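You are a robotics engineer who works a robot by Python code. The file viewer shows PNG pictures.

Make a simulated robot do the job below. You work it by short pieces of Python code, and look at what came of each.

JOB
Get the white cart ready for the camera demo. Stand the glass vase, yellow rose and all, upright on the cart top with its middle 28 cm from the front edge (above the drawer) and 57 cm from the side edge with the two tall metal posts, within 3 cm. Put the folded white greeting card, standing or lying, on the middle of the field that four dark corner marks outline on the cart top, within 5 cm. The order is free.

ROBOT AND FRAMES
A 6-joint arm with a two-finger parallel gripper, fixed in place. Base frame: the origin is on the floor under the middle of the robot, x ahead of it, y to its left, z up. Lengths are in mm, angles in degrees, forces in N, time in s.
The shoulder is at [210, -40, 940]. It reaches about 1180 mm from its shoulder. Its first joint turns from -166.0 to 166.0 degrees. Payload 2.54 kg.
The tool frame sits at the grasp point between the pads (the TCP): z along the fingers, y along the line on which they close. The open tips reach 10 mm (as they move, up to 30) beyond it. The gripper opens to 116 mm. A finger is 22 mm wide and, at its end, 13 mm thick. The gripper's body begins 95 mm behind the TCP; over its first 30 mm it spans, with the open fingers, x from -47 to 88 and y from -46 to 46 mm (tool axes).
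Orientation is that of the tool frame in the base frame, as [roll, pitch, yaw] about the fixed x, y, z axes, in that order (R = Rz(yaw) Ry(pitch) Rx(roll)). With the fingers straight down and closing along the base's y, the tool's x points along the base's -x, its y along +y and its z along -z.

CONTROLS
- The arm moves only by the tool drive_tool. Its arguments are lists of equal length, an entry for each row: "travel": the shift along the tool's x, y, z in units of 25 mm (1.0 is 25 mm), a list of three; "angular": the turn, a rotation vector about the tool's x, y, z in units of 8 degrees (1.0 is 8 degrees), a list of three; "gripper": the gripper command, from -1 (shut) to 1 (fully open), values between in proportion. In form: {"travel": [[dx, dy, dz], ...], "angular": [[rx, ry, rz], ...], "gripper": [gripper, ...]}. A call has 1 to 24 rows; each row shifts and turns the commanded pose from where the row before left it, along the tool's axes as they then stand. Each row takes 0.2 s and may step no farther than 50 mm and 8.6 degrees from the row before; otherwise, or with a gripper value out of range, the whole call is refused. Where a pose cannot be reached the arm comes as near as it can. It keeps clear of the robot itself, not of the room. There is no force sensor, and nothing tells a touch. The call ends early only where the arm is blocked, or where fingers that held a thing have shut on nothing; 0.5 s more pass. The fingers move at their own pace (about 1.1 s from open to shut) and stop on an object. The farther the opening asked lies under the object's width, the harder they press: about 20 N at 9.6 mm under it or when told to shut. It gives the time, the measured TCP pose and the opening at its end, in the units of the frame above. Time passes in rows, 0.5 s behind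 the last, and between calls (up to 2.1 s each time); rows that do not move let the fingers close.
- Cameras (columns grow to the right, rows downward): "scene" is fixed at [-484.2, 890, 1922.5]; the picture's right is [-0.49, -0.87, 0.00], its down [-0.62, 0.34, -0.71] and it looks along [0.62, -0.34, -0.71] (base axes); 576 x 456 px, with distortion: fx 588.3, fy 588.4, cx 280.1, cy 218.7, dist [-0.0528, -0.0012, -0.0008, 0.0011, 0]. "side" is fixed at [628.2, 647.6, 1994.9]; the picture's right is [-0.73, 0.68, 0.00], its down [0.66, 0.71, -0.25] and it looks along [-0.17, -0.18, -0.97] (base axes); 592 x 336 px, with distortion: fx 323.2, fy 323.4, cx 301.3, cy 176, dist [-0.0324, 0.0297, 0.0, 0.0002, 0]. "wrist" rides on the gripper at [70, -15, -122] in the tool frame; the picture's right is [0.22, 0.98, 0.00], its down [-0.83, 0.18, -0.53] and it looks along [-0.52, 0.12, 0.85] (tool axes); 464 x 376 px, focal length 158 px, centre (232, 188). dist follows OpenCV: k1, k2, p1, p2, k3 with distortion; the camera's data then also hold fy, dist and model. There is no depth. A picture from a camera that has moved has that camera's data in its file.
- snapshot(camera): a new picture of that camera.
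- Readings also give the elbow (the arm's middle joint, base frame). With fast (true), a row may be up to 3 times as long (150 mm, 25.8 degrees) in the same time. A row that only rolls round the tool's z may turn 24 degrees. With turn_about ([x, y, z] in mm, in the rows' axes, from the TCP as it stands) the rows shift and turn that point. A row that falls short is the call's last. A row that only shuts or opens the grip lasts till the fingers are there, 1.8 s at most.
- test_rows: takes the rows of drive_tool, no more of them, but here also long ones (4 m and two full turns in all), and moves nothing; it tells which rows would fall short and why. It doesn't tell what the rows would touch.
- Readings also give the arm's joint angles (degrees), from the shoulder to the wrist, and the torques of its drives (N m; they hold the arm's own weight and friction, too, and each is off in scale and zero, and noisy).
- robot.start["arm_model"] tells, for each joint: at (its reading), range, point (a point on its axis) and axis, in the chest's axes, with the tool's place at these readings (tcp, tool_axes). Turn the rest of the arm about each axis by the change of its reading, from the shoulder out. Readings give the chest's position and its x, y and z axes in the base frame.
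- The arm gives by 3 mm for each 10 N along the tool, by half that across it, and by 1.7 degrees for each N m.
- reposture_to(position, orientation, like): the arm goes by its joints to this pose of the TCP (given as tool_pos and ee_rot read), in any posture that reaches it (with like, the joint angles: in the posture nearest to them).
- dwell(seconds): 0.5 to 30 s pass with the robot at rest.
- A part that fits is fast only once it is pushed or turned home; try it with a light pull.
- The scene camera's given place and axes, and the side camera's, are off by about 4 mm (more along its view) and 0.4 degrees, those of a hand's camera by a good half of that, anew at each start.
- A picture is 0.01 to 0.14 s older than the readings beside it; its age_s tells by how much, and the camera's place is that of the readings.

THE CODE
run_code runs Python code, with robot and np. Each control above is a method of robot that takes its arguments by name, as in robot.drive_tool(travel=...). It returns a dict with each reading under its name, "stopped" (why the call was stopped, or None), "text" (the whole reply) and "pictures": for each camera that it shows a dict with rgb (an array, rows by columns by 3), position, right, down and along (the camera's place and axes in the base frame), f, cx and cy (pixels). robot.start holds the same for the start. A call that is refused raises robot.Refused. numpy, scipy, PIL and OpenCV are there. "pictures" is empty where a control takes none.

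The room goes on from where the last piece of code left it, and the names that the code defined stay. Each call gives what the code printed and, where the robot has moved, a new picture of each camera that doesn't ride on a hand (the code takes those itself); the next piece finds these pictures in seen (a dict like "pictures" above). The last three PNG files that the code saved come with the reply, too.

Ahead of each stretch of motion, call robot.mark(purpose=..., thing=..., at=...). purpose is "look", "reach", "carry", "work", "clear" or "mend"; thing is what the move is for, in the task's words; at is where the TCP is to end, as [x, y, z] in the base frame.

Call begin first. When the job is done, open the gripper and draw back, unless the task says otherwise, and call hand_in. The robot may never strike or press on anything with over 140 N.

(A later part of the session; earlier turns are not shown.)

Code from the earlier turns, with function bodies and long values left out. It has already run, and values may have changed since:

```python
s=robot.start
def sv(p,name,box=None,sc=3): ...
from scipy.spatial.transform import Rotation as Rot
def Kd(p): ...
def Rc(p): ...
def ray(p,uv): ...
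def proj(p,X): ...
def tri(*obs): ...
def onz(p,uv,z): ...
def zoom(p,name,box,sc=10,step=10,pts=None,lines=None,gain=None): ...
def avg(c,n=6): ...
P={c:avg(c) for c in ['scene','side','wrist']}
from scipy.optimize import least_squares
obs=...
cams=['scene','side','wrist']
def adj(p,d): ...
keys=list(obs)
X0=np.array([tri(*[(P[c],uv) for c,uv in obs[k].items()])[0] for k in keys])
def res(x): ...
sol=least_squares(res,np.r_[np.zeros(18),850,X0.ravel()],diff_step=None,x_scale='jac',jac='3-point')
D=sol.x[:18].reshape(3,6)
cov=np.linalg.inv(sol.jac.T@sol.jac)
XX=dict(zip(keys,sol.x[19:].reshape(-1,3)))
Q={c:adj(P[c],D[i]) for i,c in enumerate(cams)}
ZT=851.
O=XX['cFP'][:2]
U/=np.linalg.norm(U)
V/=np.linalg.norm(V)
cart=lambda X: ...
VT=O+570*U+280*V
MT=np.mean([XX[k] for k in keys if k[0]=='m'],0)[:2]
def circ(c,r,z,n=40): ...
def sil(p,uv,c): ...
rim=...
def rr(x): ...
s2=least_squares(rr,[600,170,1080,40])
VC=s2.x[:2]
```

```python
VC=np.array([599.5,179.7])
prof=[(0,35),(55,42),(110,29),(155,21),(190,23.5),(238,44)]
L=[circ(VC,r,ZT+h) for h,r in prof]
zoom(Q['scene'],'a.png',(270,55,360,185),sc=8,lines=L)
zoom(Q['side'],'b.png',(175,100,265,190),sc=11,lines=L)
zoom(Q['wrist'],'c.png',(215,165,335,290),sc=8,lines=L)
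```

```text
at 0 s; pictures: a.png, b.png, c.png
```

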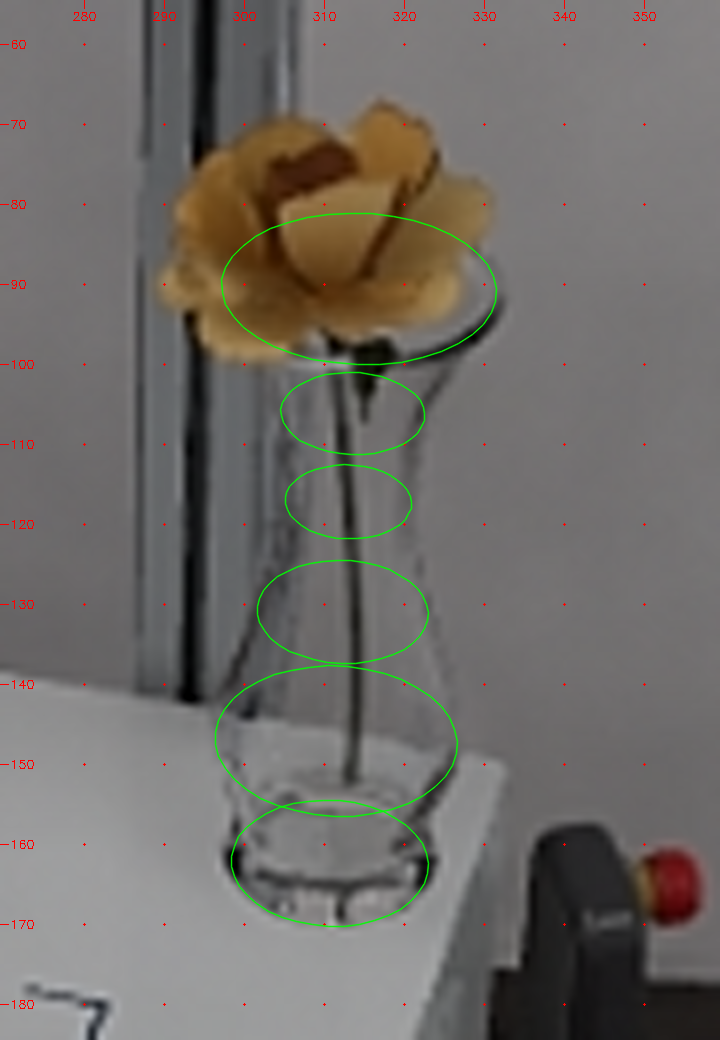

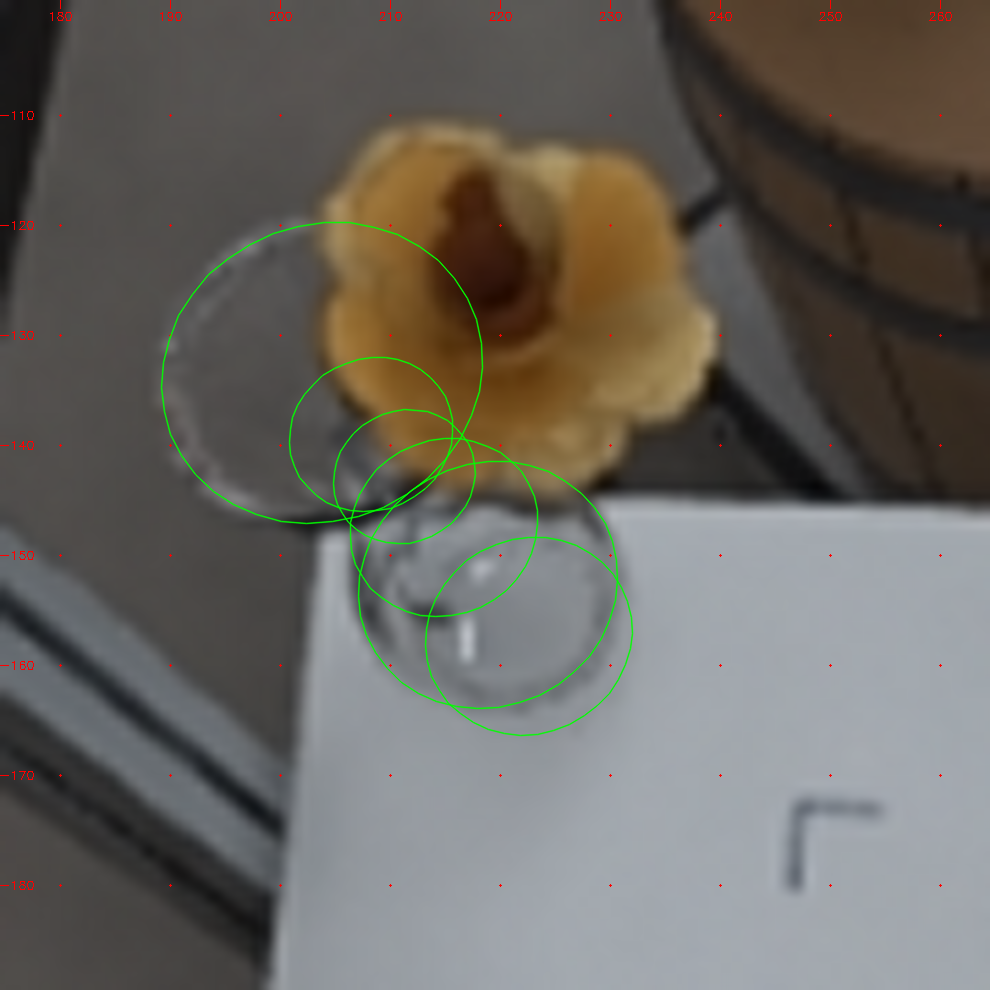

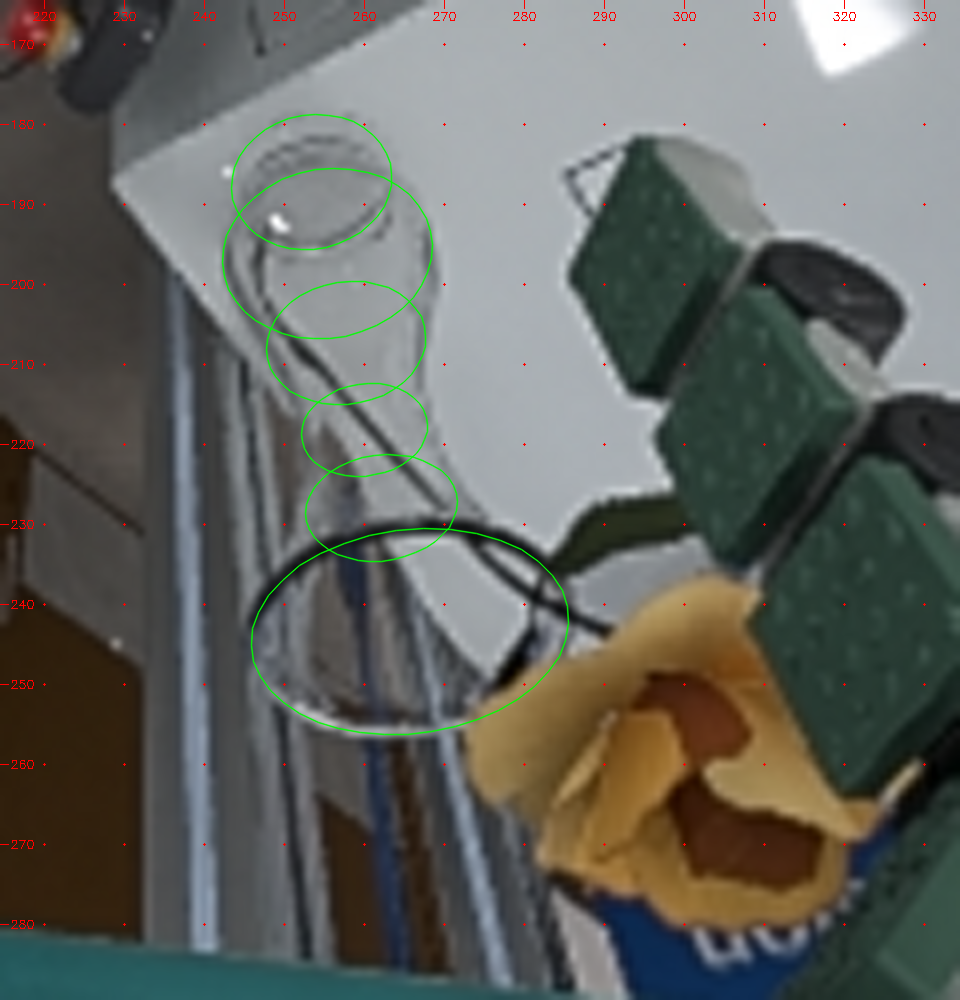

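```python
def RR(rpy): return Rot.from_euler('xyz',rpy,degrees=True).as_matrix()
p0=np.array(s['tool_pos']);R0=RR(s['ee_rot'])
def pad(uv,y,p=P['wrist'],pp=p0,R=R0):
    o,v=ray(p,uv);o=R.T@(o-pp);v=R.T@v;return o+v*(y-o[1])/v[1]
for uv in [(294,181.5),(285.5,199),(294,213.5),(304,196),(296.3,219),(305,235),(319,216),(308,241),(320,264)]: print(uv,pad(uv,58))
print('wall',[cart(onz(Q['scene'],uv,0)) for uv in [(355,193),(430,199)]],[cart(onz(Q['side'],uv,0)) for uv in [(126,20),(124,285)]])
print('estop',tri((Q['scene'],(353.5,165.3)),(Q['wrist'],(218,167.5))))
def Rtool(az,tilt,up=False):
    a,t=np.radians([az,tilt]);z=np.array([np.cos(a)*np.cos(t),np.sin(a)*np.cos(t),-np.sin(t)])
    y=np.array([-np.sin(a),np.cos(a),0]);
    if up:y=-y
    return np.c_[np.cross(y,z),y,z]
def rows(poses,p,R):
    T=[];A=[]
    for q,S in poses:
        T.append((R.T@(np.array(q)-p)/25).tolist());A.append((np.degrees(Rot.from_matrix(R.T@S).as_rotvec())/8).tolist());p,R=np.array(q,float),S
    return T,A
G=np.r_[VC,ZT+160]
for az in (45,60,75,90):
  for tilt in (10,25):
    S=Rtool(az,tilt)
    T,A=rows([(G-100*S[:,2],S),(G,S),(np.r_[VT,ZT+160],S)],p0,R0)
    r=robot.test_rows(travel=T,angular=A,gripper=[1]*len(T));print(az,tilt,r['text'])
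print(r.keys())
zoom(Q['side'],'a.png',(0,0,300,336),sc=4,step=20)
zoom(Q['scene'],'b.png',(360,0,576,300),sc=4,step=20)
```

```text
(294, 181.5) [ 7.2 58.   7.5]
(285.5, 199) [-13.5  58.    7.2]
(294, 213.5) [-11.8  58.  -16.7]
(304, 196) [  7.6  58.  -16.8]
(296.3, 219) [-12.2  58.  -23.2]
(305, 235) [-11.4  58.  -41.1]
(319, 216) [  8.8  58.  -41.9]
(308, 241) [-11.4  58.  -46.6]
(320, 264) [-10.9  58.  -64.5]
wall [array([-767.8,   -2.9]), array([-824.6, -357. ])] [array([ -971.4, -1244.7]), array([-665.1,  594.7])]
estop (array([572.7,  45.9, 805. ]), [0.4, 0.4])
45 10 would fall short: row 1, 2 (row 1: joint 2 at its end (1 is at the shoulder); short by 121.0 mm and 49.0 degrees; another posture of the arm reaches the last pose)
45 25 every row is in reach
60 10 would fall short: row 1, 2 (row 1: the arm would meet the robot's body; short by 123.0 mm and 51.0 degrees; another posture of the arm reaches the last pose)
60 25 every row is in reach
75 10 every row is in reach
75 25 every row is in reach
90 10 every row is in reach
90 25 every row is in reach
dict_keys(['stopped', 'text', 'every row is in reach', 'pictures'])
at 0 s; pictures: scene, side, a.png, b.png
```

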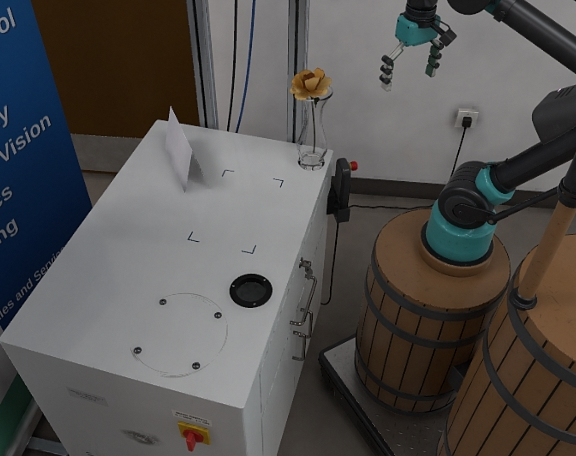

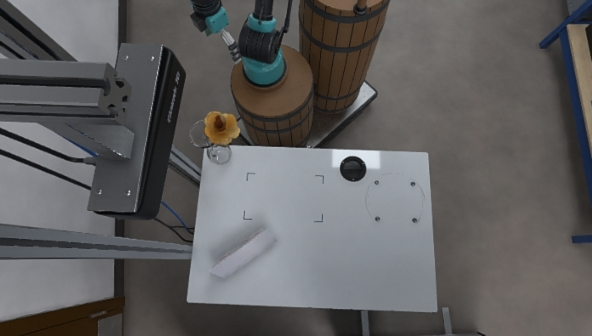

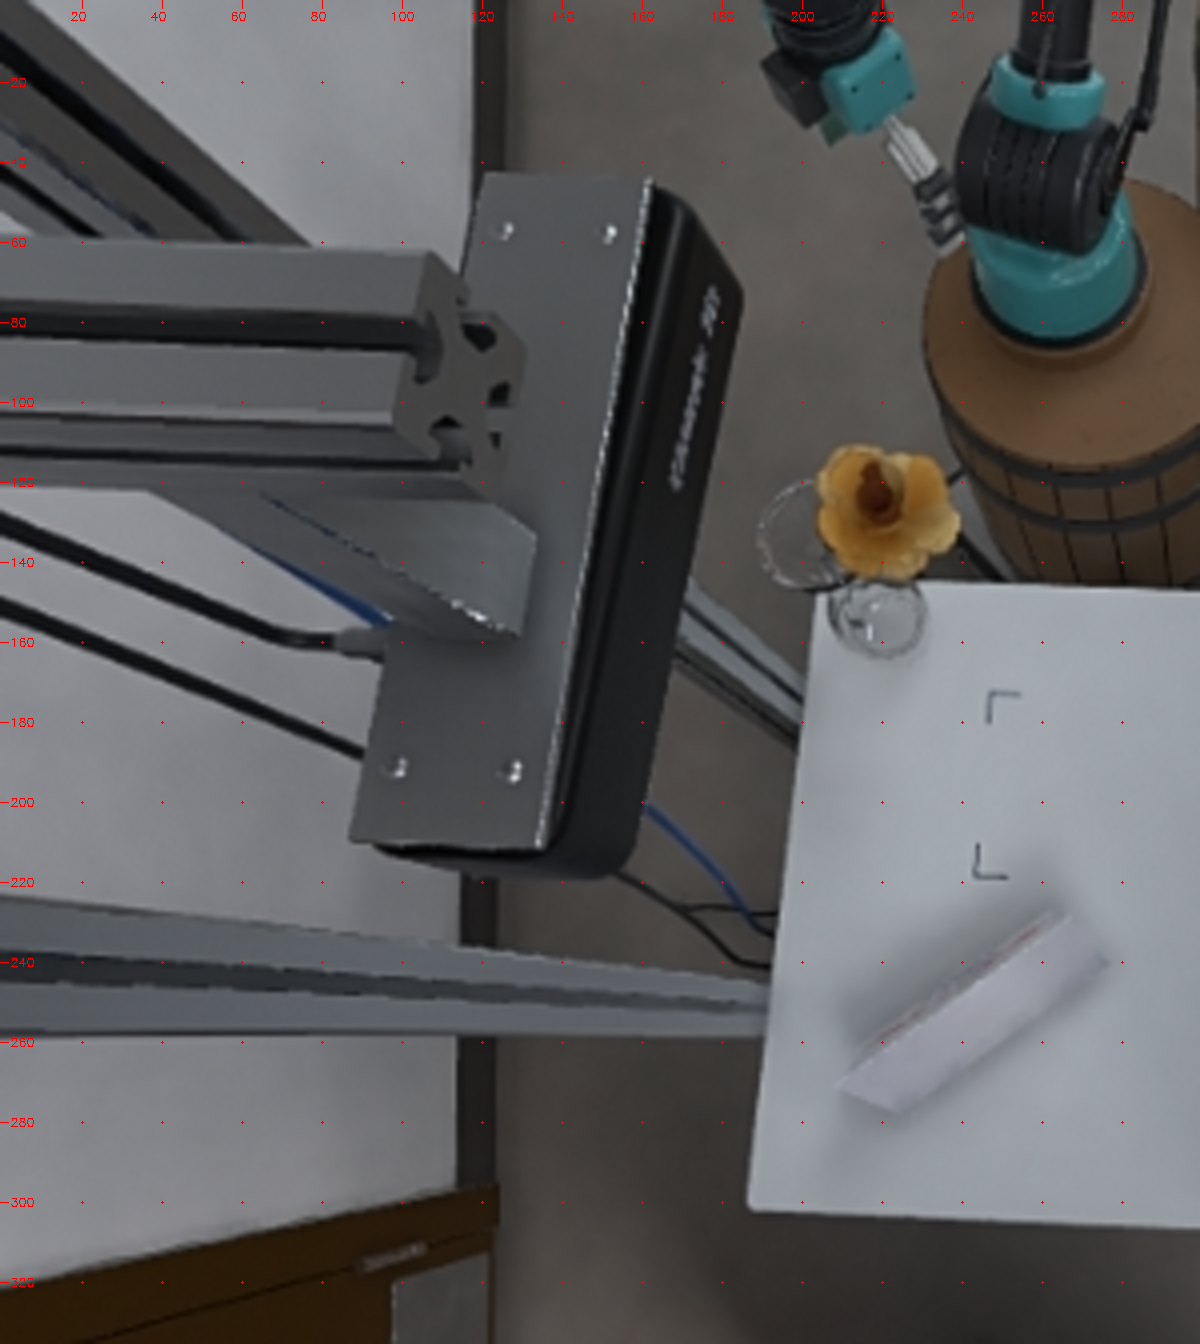

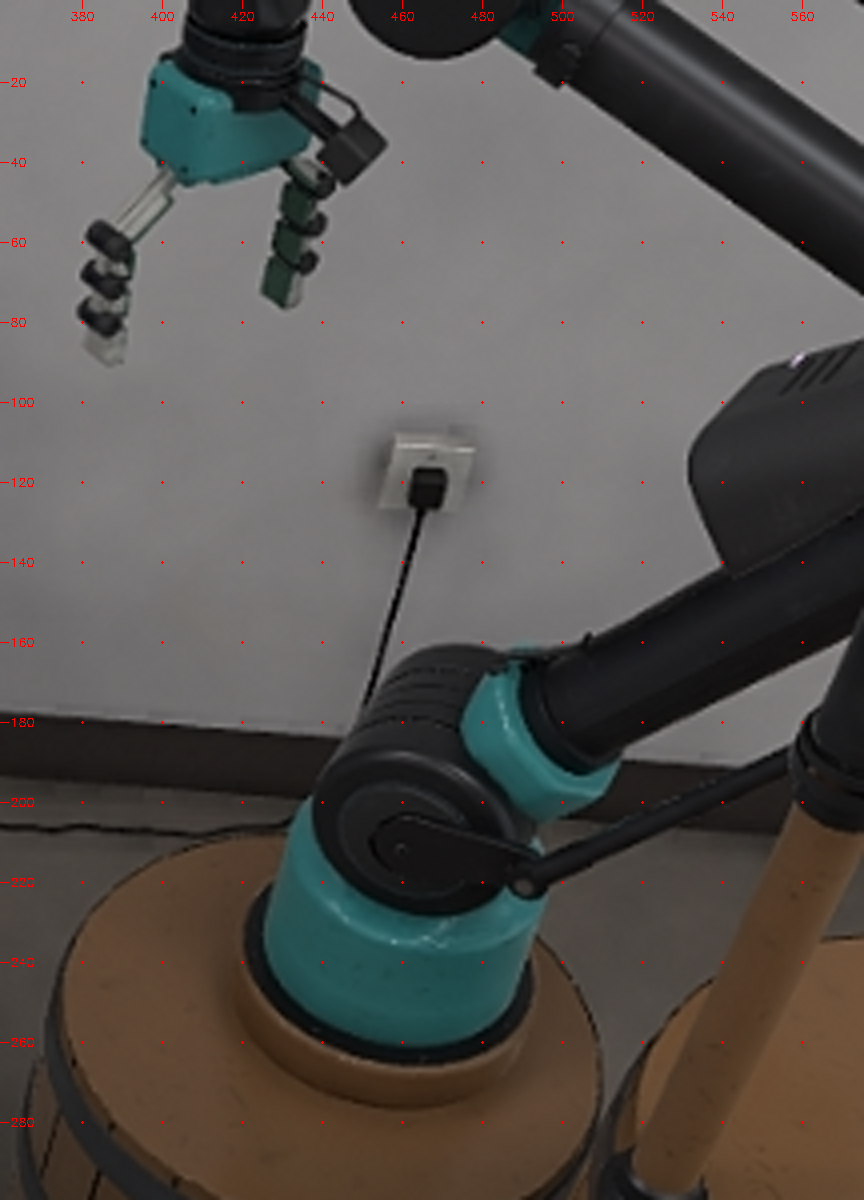

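```python
from scipy.special import comb
print('post',[cart(onz(Q['scene'],uv,ZT)) for uv in [(286.5,141),(305,144.5),(200,126),(218,129)]])
def ease(n,ramp=3):
    t=np.arange(n)+.5;v=np.minimum(1,np.minimum(t,n-t)/ramp);v=np.sin(v*np.pi/2)**1.5
    return np.cumsum(v)/v.sum()
def path(ctrl,Ra,Rb,n,rot=(0,1),ramp=3):
    ctrl=np.array(ctrl,float);k=len(ctrl)-1;t=np.linspace(0,1,400)
    B=sum(comb(k,i)*(t**i*(1-t)**(k-i))[:,None]*ctrl[i] for i in range(k+1))
    d=np.r_[0,np.cumsum(np.linalg.norm(np.diff(B,axis=0),axis=1))];d/=max(d[-1],1e-9)
    rv=Rot.from_matrix(Ra.T@Rb).as_rotvec();out=[]
    for e in ease(n,ramp):
        f=np.clip((e-rot[0])/(rot[1]-rot[0]),0,1)
        out.append((np.array([np.interp(e,d,B[:,j]) for j in range(3)]),Ra@Rot.from_rotvec(rv*f).as_matrix()))
    return out
gv=lambda w:float(np.clip(w/58-1,-1,1))
cmd=dict(p=p0.copy(),R=R0.copy())
def wj(p,R):
    w=p-245*R[:,2];d=w-[210,-40,940];b=np.arctan2(d[1],d[0]);M=Rot.from_euler('z',-b).as_matrix()@R
    z=M[:,2];j6=np.arccos(z[0]);j5=np.arctan2(z[1],-z[2])
    N=Rot.from_euler('XY',[j5,j6]).as_matrix()@np.array([[0,0,1],[0,1,0],[-1,0,0.]]);E=N.T@M
    return np.r_[-np.degrees(b),np.hypot(*d[:2]),d[2],np.degrees([j5,j6,np.arctan2(E[1,0],E[0,0])])]
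def test(poses,show=True):
    T,A=rows(poses,cmd['p'],cmd['R'])
    print('n',len(T),'max',25*np.linalg.norm(T,axis=1).max().round(2),8*np.linalg.norm(A,axis=1).max().round(2),robot.test_rows(travel=T,angular=A,gripper=[0]*len(T))['text'])
    if show:
        for p,R in poses: print(p,wj(p,R))
def go(poses,g):
    global last
    T,A=rows(poses,cmd['p'],cmd['R']);g=[gv(x) for x in np.broadcast_to(g,len(T))]
    last=r=robot.drive_tool(travel=T,angular=A,gripper=g)
    cmd['p'],cmd['R']=np.array(poses[-1][0]),poses[-1][1]
    print(r['text']);print('stopped',r['stopped'],'err',np.array(r['tool_pos'])-cmd['p'],np.degrees(Rot.from_matrix(RR(r['ee_rot'])@cmd['R'].T).as_rotvec()))
    return r
print(wj(p0,R0))
SV=Rtool(75,20);G=np.r_[VC,ZT+161]-13*SV[:,2];PG=G-75*SV[:,2]
pa=path([p0,PG-90*SV[:,2]+[0,0,30],PG],R0,SV,17,rot=(0,.95))
test(pa+[(G,SV)])
```

```text
post [array([ -1.5, 141. ]), array([-0.2, 84.3]), array([ -1.6, 414.8]), array([ -2.1, 356.6])]
[-27.8 208.8 502.4   0.   89.9  27.8]
n 18 max 75.0 7.28 every row is in reach
[ 397.1   57.3 1196.2] [-27.3 207.3 501.2   0.2  89.2  26.6]
[ 406.2   55.2 1190.8] [-24.7 201.1 495.2   1.1  86.   21.2]
[ 420.7   52.1 1182. ] [-20.  192.7 483.8   3.5  81.4  11.7]
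[ 436.    49.3 1172.5] [-14.3 186.9 469.5   7.4  77.2   0.6]
[ 451.1   47.1 1162.8] [ -8.1 184.8 452.8  12.8  74.3 -11.4]
[ 466.2   45.6 1152.8] [ -1.9 186.8 433.8  19.3  72.9 -23.7]
[ 481.1   44.9 1142.4] [  4.  193.1 412.7  26.2  73.  -35.6]
[ 495.8   45.1 1131.7] [  9.  203.3 389.5  33.   74.4 -46.5]
[ 510.1   46.4 1120.6] [ 13.  216.6 364.5  39.5  76.7 -56. ]
[ 523.9   49.1 1109.1] [ 15.9 232.4 337.9  45.5  79.4 -64.2]
[ 537.    53.4 1097.3] [ 17.8 249.8 309.9  51.1  82.2 -71. ]
[ 549.1   59.5 1085.2] [ 18.7 267.8 280.9  56.2  85.  -76.9]
[ 559.7   67.7 1073. ] [ 18.7 285.8 251.2  61.1  87.5 -82. ]
[ 568.5   78.1 1061. ] [ 18.1 303.2 221.6  65.8  89.8 -86.6]
[ 574.7   89.8 1050. ] [ 16.9 318.7 194.   70.   91.7 -90.6]
[ 577.6   98.  1043.5] [ 15.3 319.3 187.3  70.   90.3 -90.1]
[ 578.1   99.8 1042.1] [ 15.  319.4 185.9  70.   90.  -90. ]
[ 596.3  167.9 1016.4] [  2.5 327.1 160.2  69.6  78.3 -85.7]
at 0 s; pictures: scene, side
```

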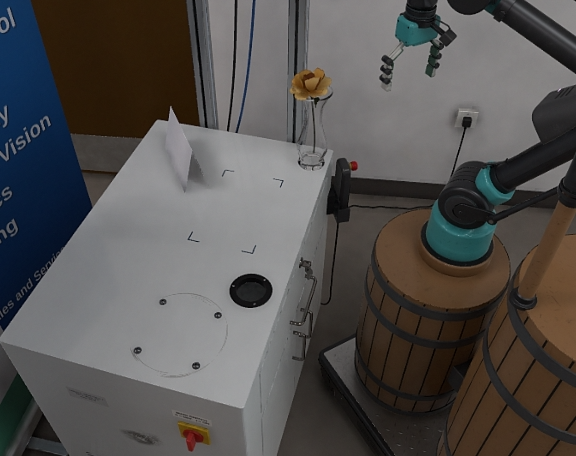

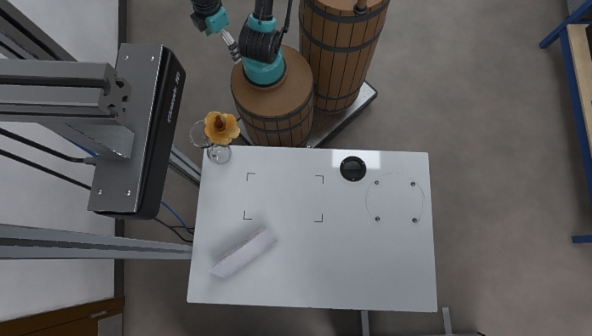

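```python
pa=path([p0,PG-90*SV[:,2]+[20,0,30],PG],R0,SV,16,rot=(0,.99))
test(pa,False)
robot.mark(purpose='reach',thing='glass vase',at=G.round(1).tolist())
go(pa,np.linspace(116,80,len(pa)))
W=avg('wrist',3)
zoom(W,'a.png',(60,40,400,330),sc=4,step=20,lines=L)
zoom(W,'b.png',(60,40,400,330),sc=4,step=20)
```

```text
n 16 max 19.75 7.44 every row is in reach
clock: 4.1
tool_pos: [578.4, 101.8, 1042.3]
ee_rot: [179.0, 69.9, -106.0]
width: 80.2
joint angles: [14.9, -11.4, 0.0, 129.2, 70.0, 89.9, -89.6]
joint torques: [-2.07, -6.07, 0.54, -13.83, 1.67, 0.08, -0.15]
elbow: [125.2, -16.4, 1376.3]
joints allow a turn about the tool's z of: [260.0, -80.0]
chest position: [211.0, -0.1, 938.6]
chest axes: [[1.0, 0.0, -0.0005], [0.0, 1.0, 0.0002], [0.0005, -0.0002, 1.0]]
stopped None err [0.3 2.  0.2] [-0.   0.4 -0.1]
at 4 s; pictures: scene, side, a.png, b.png
```

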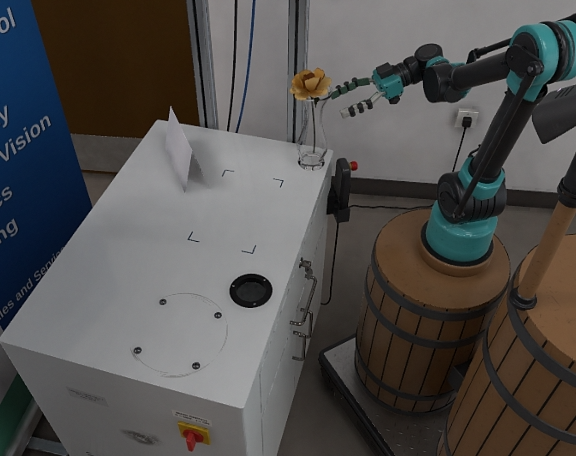

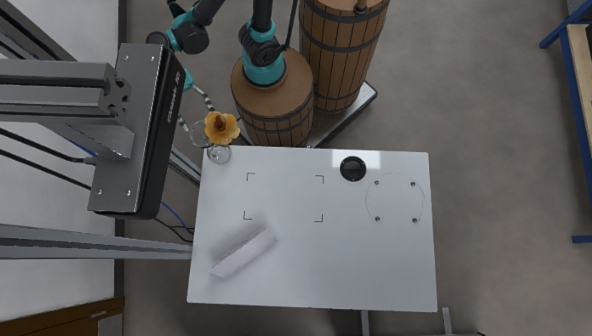

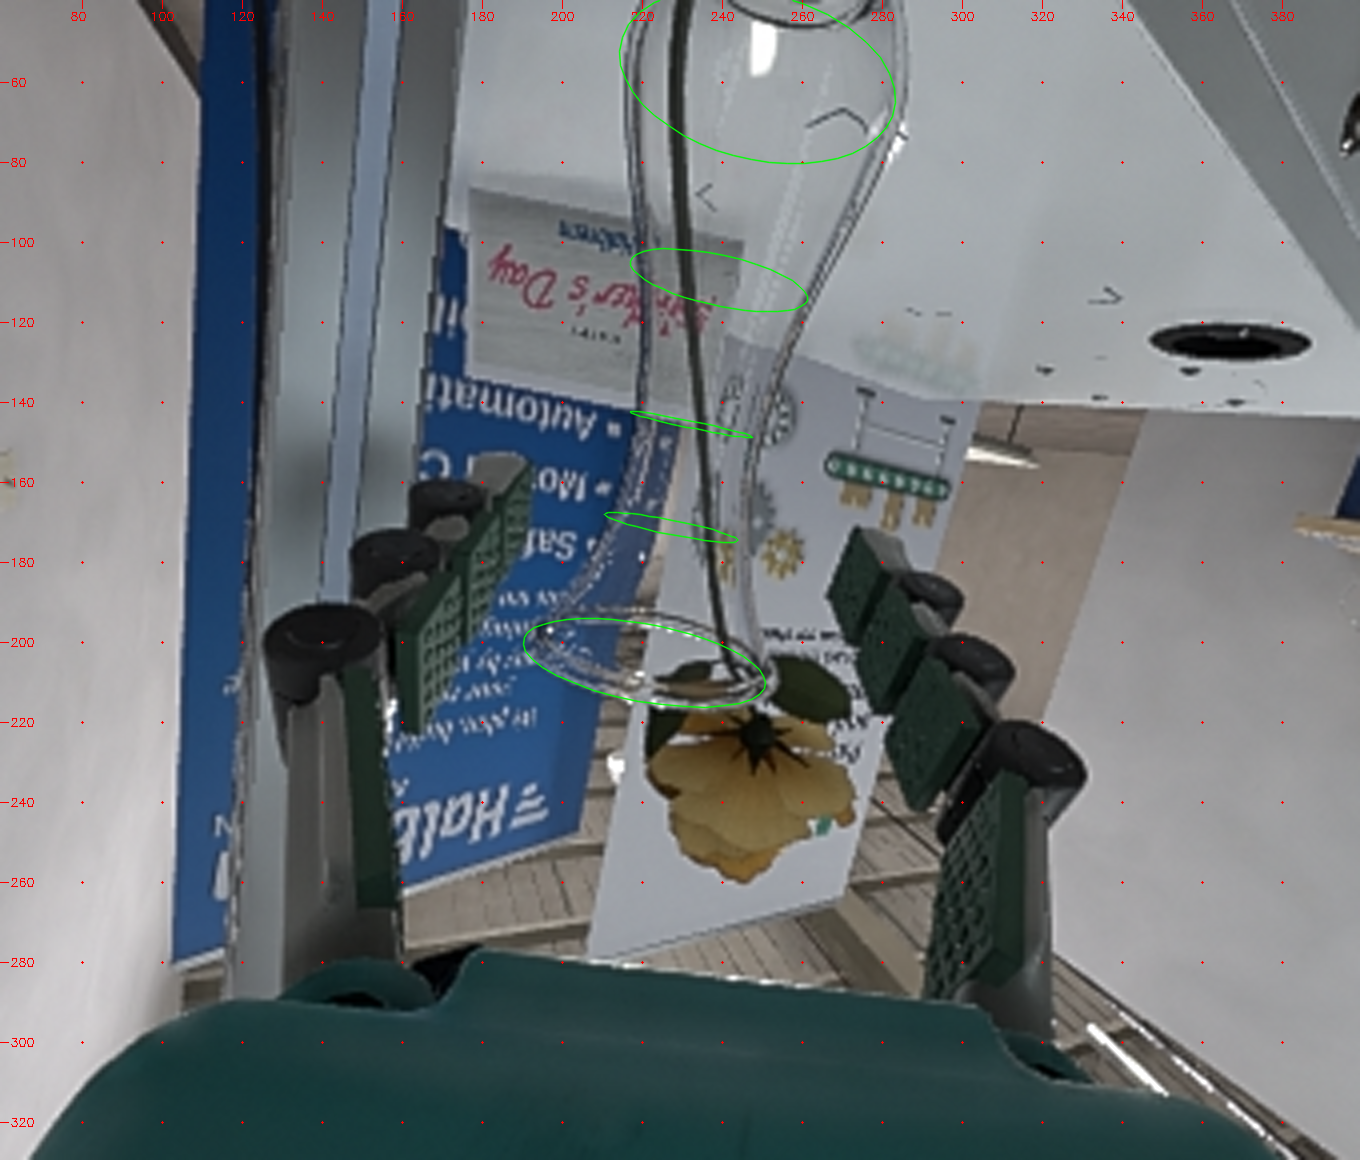

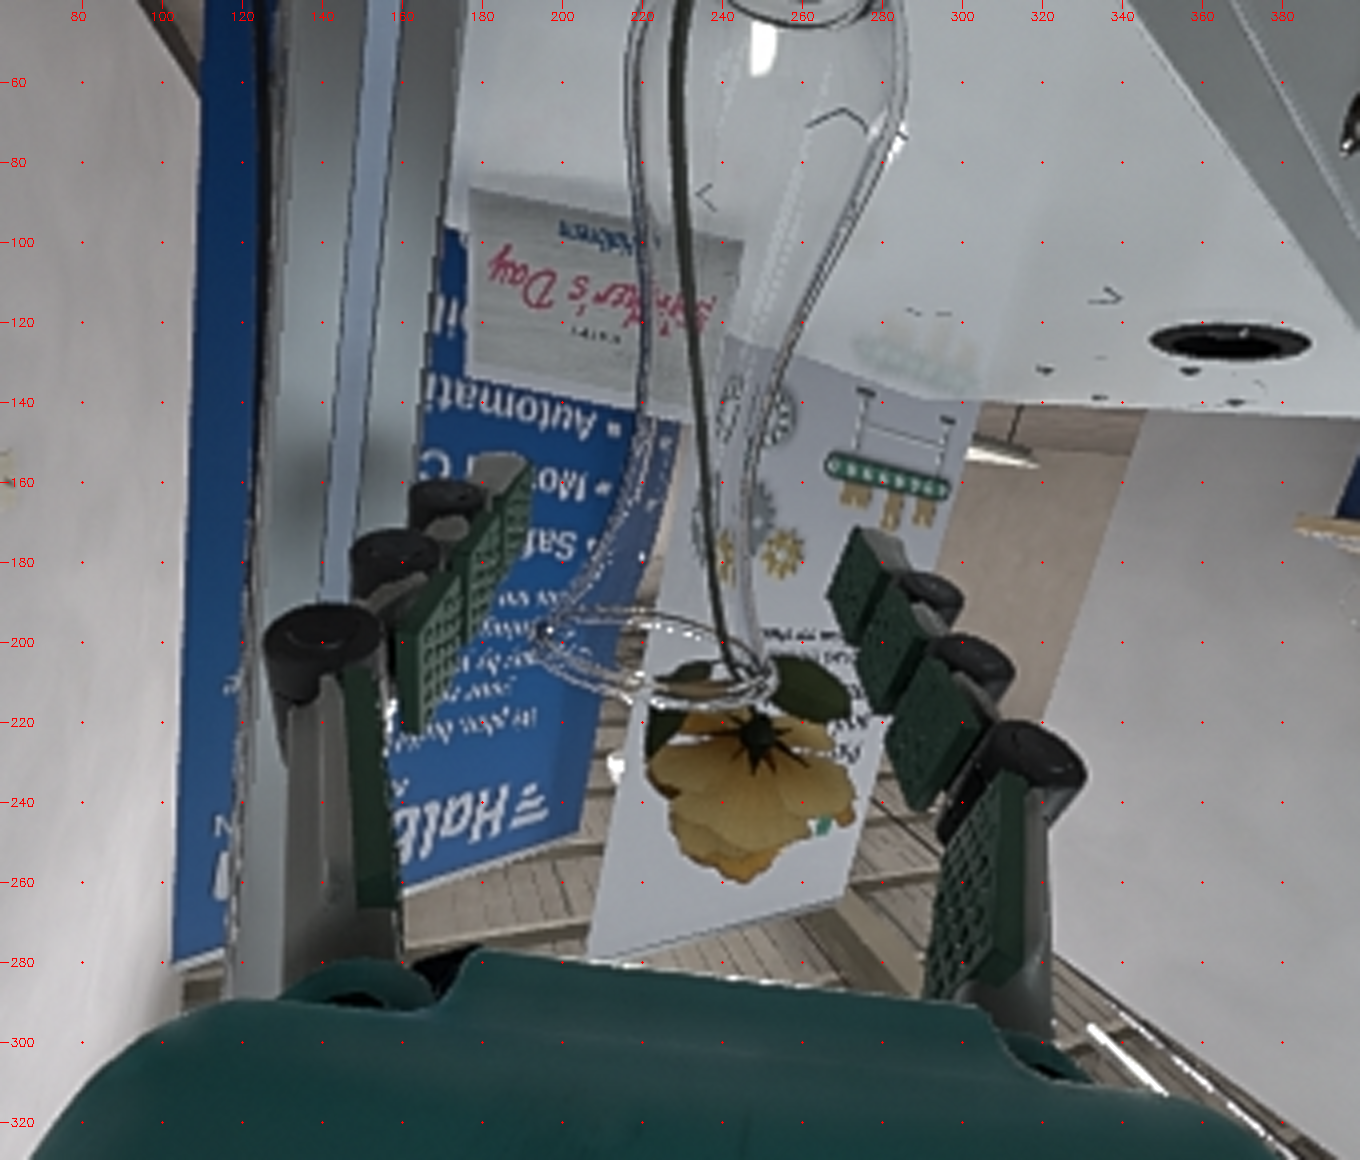

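```python
r=robot.snapshot(camera='wrist');print(r['text'])
W1=W;p1=np.array(r.get('tool_pos',last['tool_pos']));R1=RR(r.get('ee_rot',last['ee_rot']))
print(R1.T@(W['position']-p1),R0.T@(P['wrist']['position']-p0))
for dy in (0,1,2,3):
    print(dy,pad((192,154.2),-40+dy,W,p1,R1),pad((274,171),40+dy,W,p1,R1),pad((266.3,187),40+dy,W,p1,R1),'|',pad((164.3,196),-40+dy,W,p1,R1),pad((305,222.5),40+dy,W,p1,R1))
for a,b in [((215.7,55),(286,65)),((219.5,105),(261.5,115)),((219,140),(252,146)),((217,155),(248.5,161)),((213.5,167),(247,174)),((192.5,198),(254,211))]:
    print(np.array(sil(W,a,VC)),np.array(sil(W,b,VC)))
for k in ['mFP','mBP','mFN','s1','s2','k1','k2']: print(k,proj(W,XX[k]))
zoom(W,'a.png',(160,55,300,200),sc=8)
```

```text
taken
[  70.8  -15.  -122.8] [  67.7  -15.2 -122.5]
0 [ 12.3 -40.   17.3] [12.3 40.  17.3] [-8.8 40.  20.7] | [ 15.1 -40.  -53.4] [ 15.9  40.  -56.5]
1 [ 14.7 -39.   11.7] [11.2 41.  19.8] [-10.3  41.   23.3] | [ 17.4 -39.  -56.1] [ 14.9  41.  -55.3]
2 [ 17.  -38.    6.1] [10.2 42.  22.4] [-11.7  42.   25.9] | [ 19.6 -38.  -58.9] [ 13.9  42.  -54.1]
3 [ 19.4 -37.    0.5] [ 9.1 43.  24.9] [-13.2  43.   28.5] | [ 21.8 -37.  -61.7] [ 12.9  43.  -52.9]
[-40.   58.4] [44.8 52.9]
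[-26.  109.4] [ 29.3 110.6]
[-19.  151.3] [ 25.9 150.4]
[-18.1 171.1] [ 25.6 170.5]
[-20.  187.9] [ 27.4 188.2]
[-41.4 235.3] [ 48.3 236.5]
mFP [[275.9  66.4]]
mBP [[226.4  87.4]]
mFN [[340.  114.9]]
s1 [[356.6 132.4]]
s2 [[320.4 132.4]]
k1 [[175.3 133.8]]
k2 [[237.2 147.3]]
at 4 s; pictures: a.png
```

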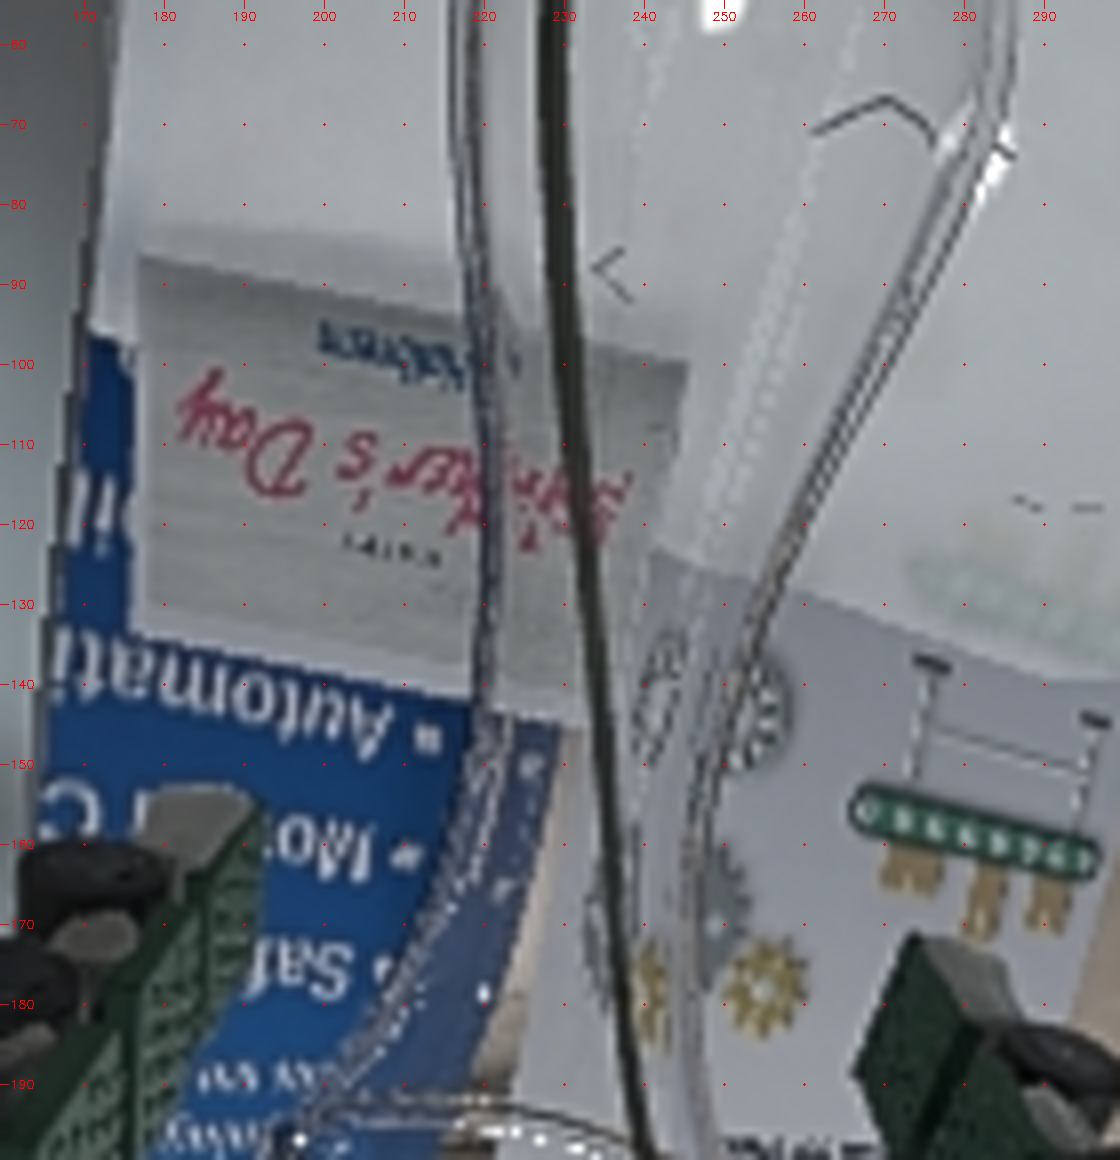

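```python
VC=VC+2.5*SV[:2,1]
G=np.r_[VC,ZT+163]-13*SV[:,2]
pb=path([cmd['p'],G],SV,SV,6,ramp=2)
go(pb+[(G,SV)]*6,[80,80,80,80,76,70,58,48,40,32,26,26])
W=avg('wrist',3);L=[circ(VC,r,ZT+h) for h,r in prof]
zoom(W,'a.png',(60,0,400,330),sc=3,step=20,lines=L)
```

```text
clock: 7.5
tool_pos: [591.7, 169.8, 1019.1]
ee_rot: [179.5, 70.0, -105.3]
width: 48.9
joint angles: [2.2, -7.3, 0.0, 134.8, 69.5, 78.2, -85.5]
joint torques: [-0.91, -7.5, 0.34, -12.83, 1.62, -0.11, -0.2]
elbow: [153.9, -37.4, 1384.5]
joints allow a turn about the tool's z of: [250.0, -80.0]
chest position: [211.0, 0.0, 938.6]
chest axes: [[1.0, 0.0, -0.0006], [0.0, 1.0, 0.0001], [0.0006, -0.0001, 1.0]]
stopped None err [-2.2  1.3  0.7] [0.  0.2 0.2]
at 8 s; pictures: scene, side, a.png
```

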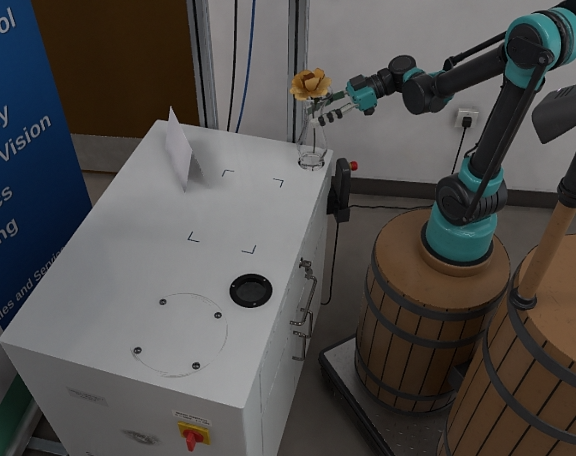

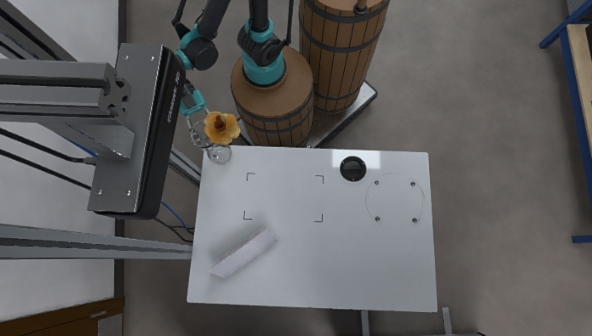

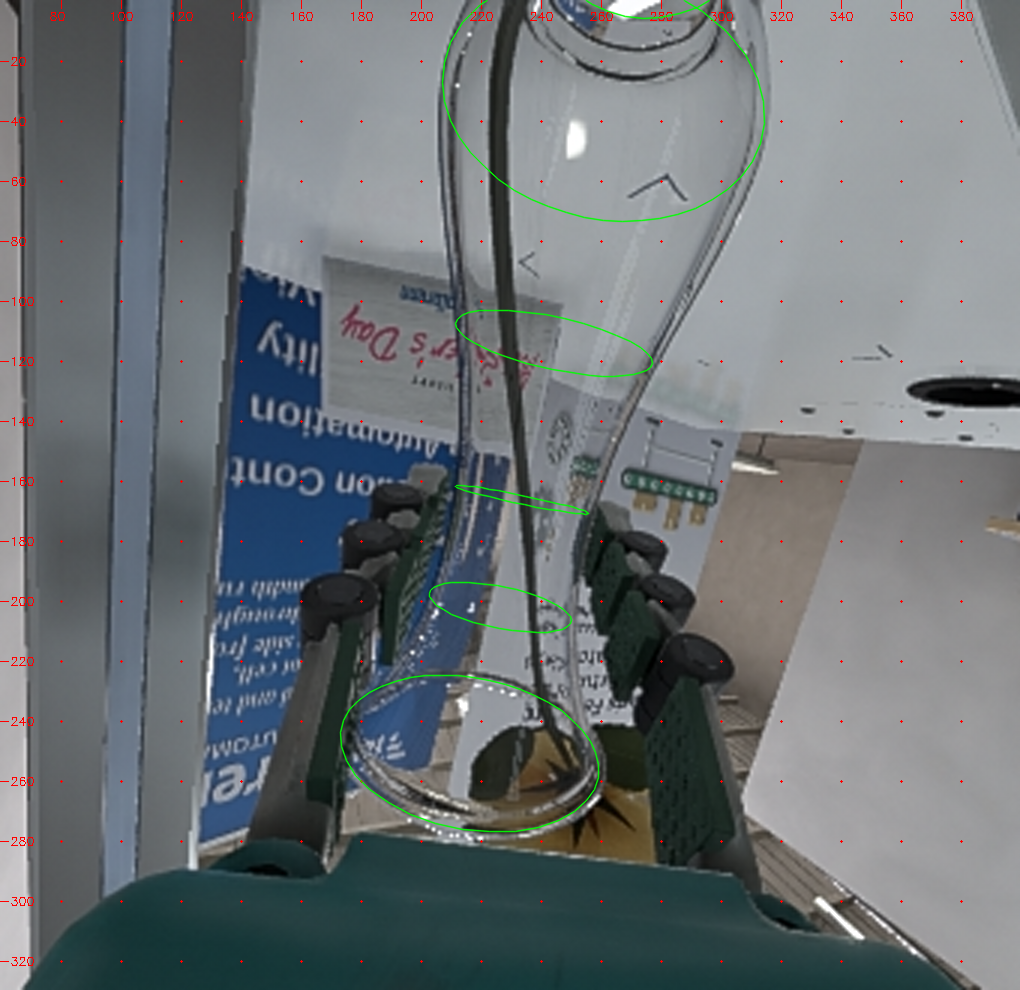

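```python
W2=avg('wrist',4)
zoom(W2,'a.png',(160,130,320,290),sc=7)
zoom(W,'b.png',(160,130,320,290),sc=7)
zoom(avg('scene'),'c.png',(280,55,400,185),sc=8)
```

```text
at 8 s; pictures: a.png, b.png, c.png
```

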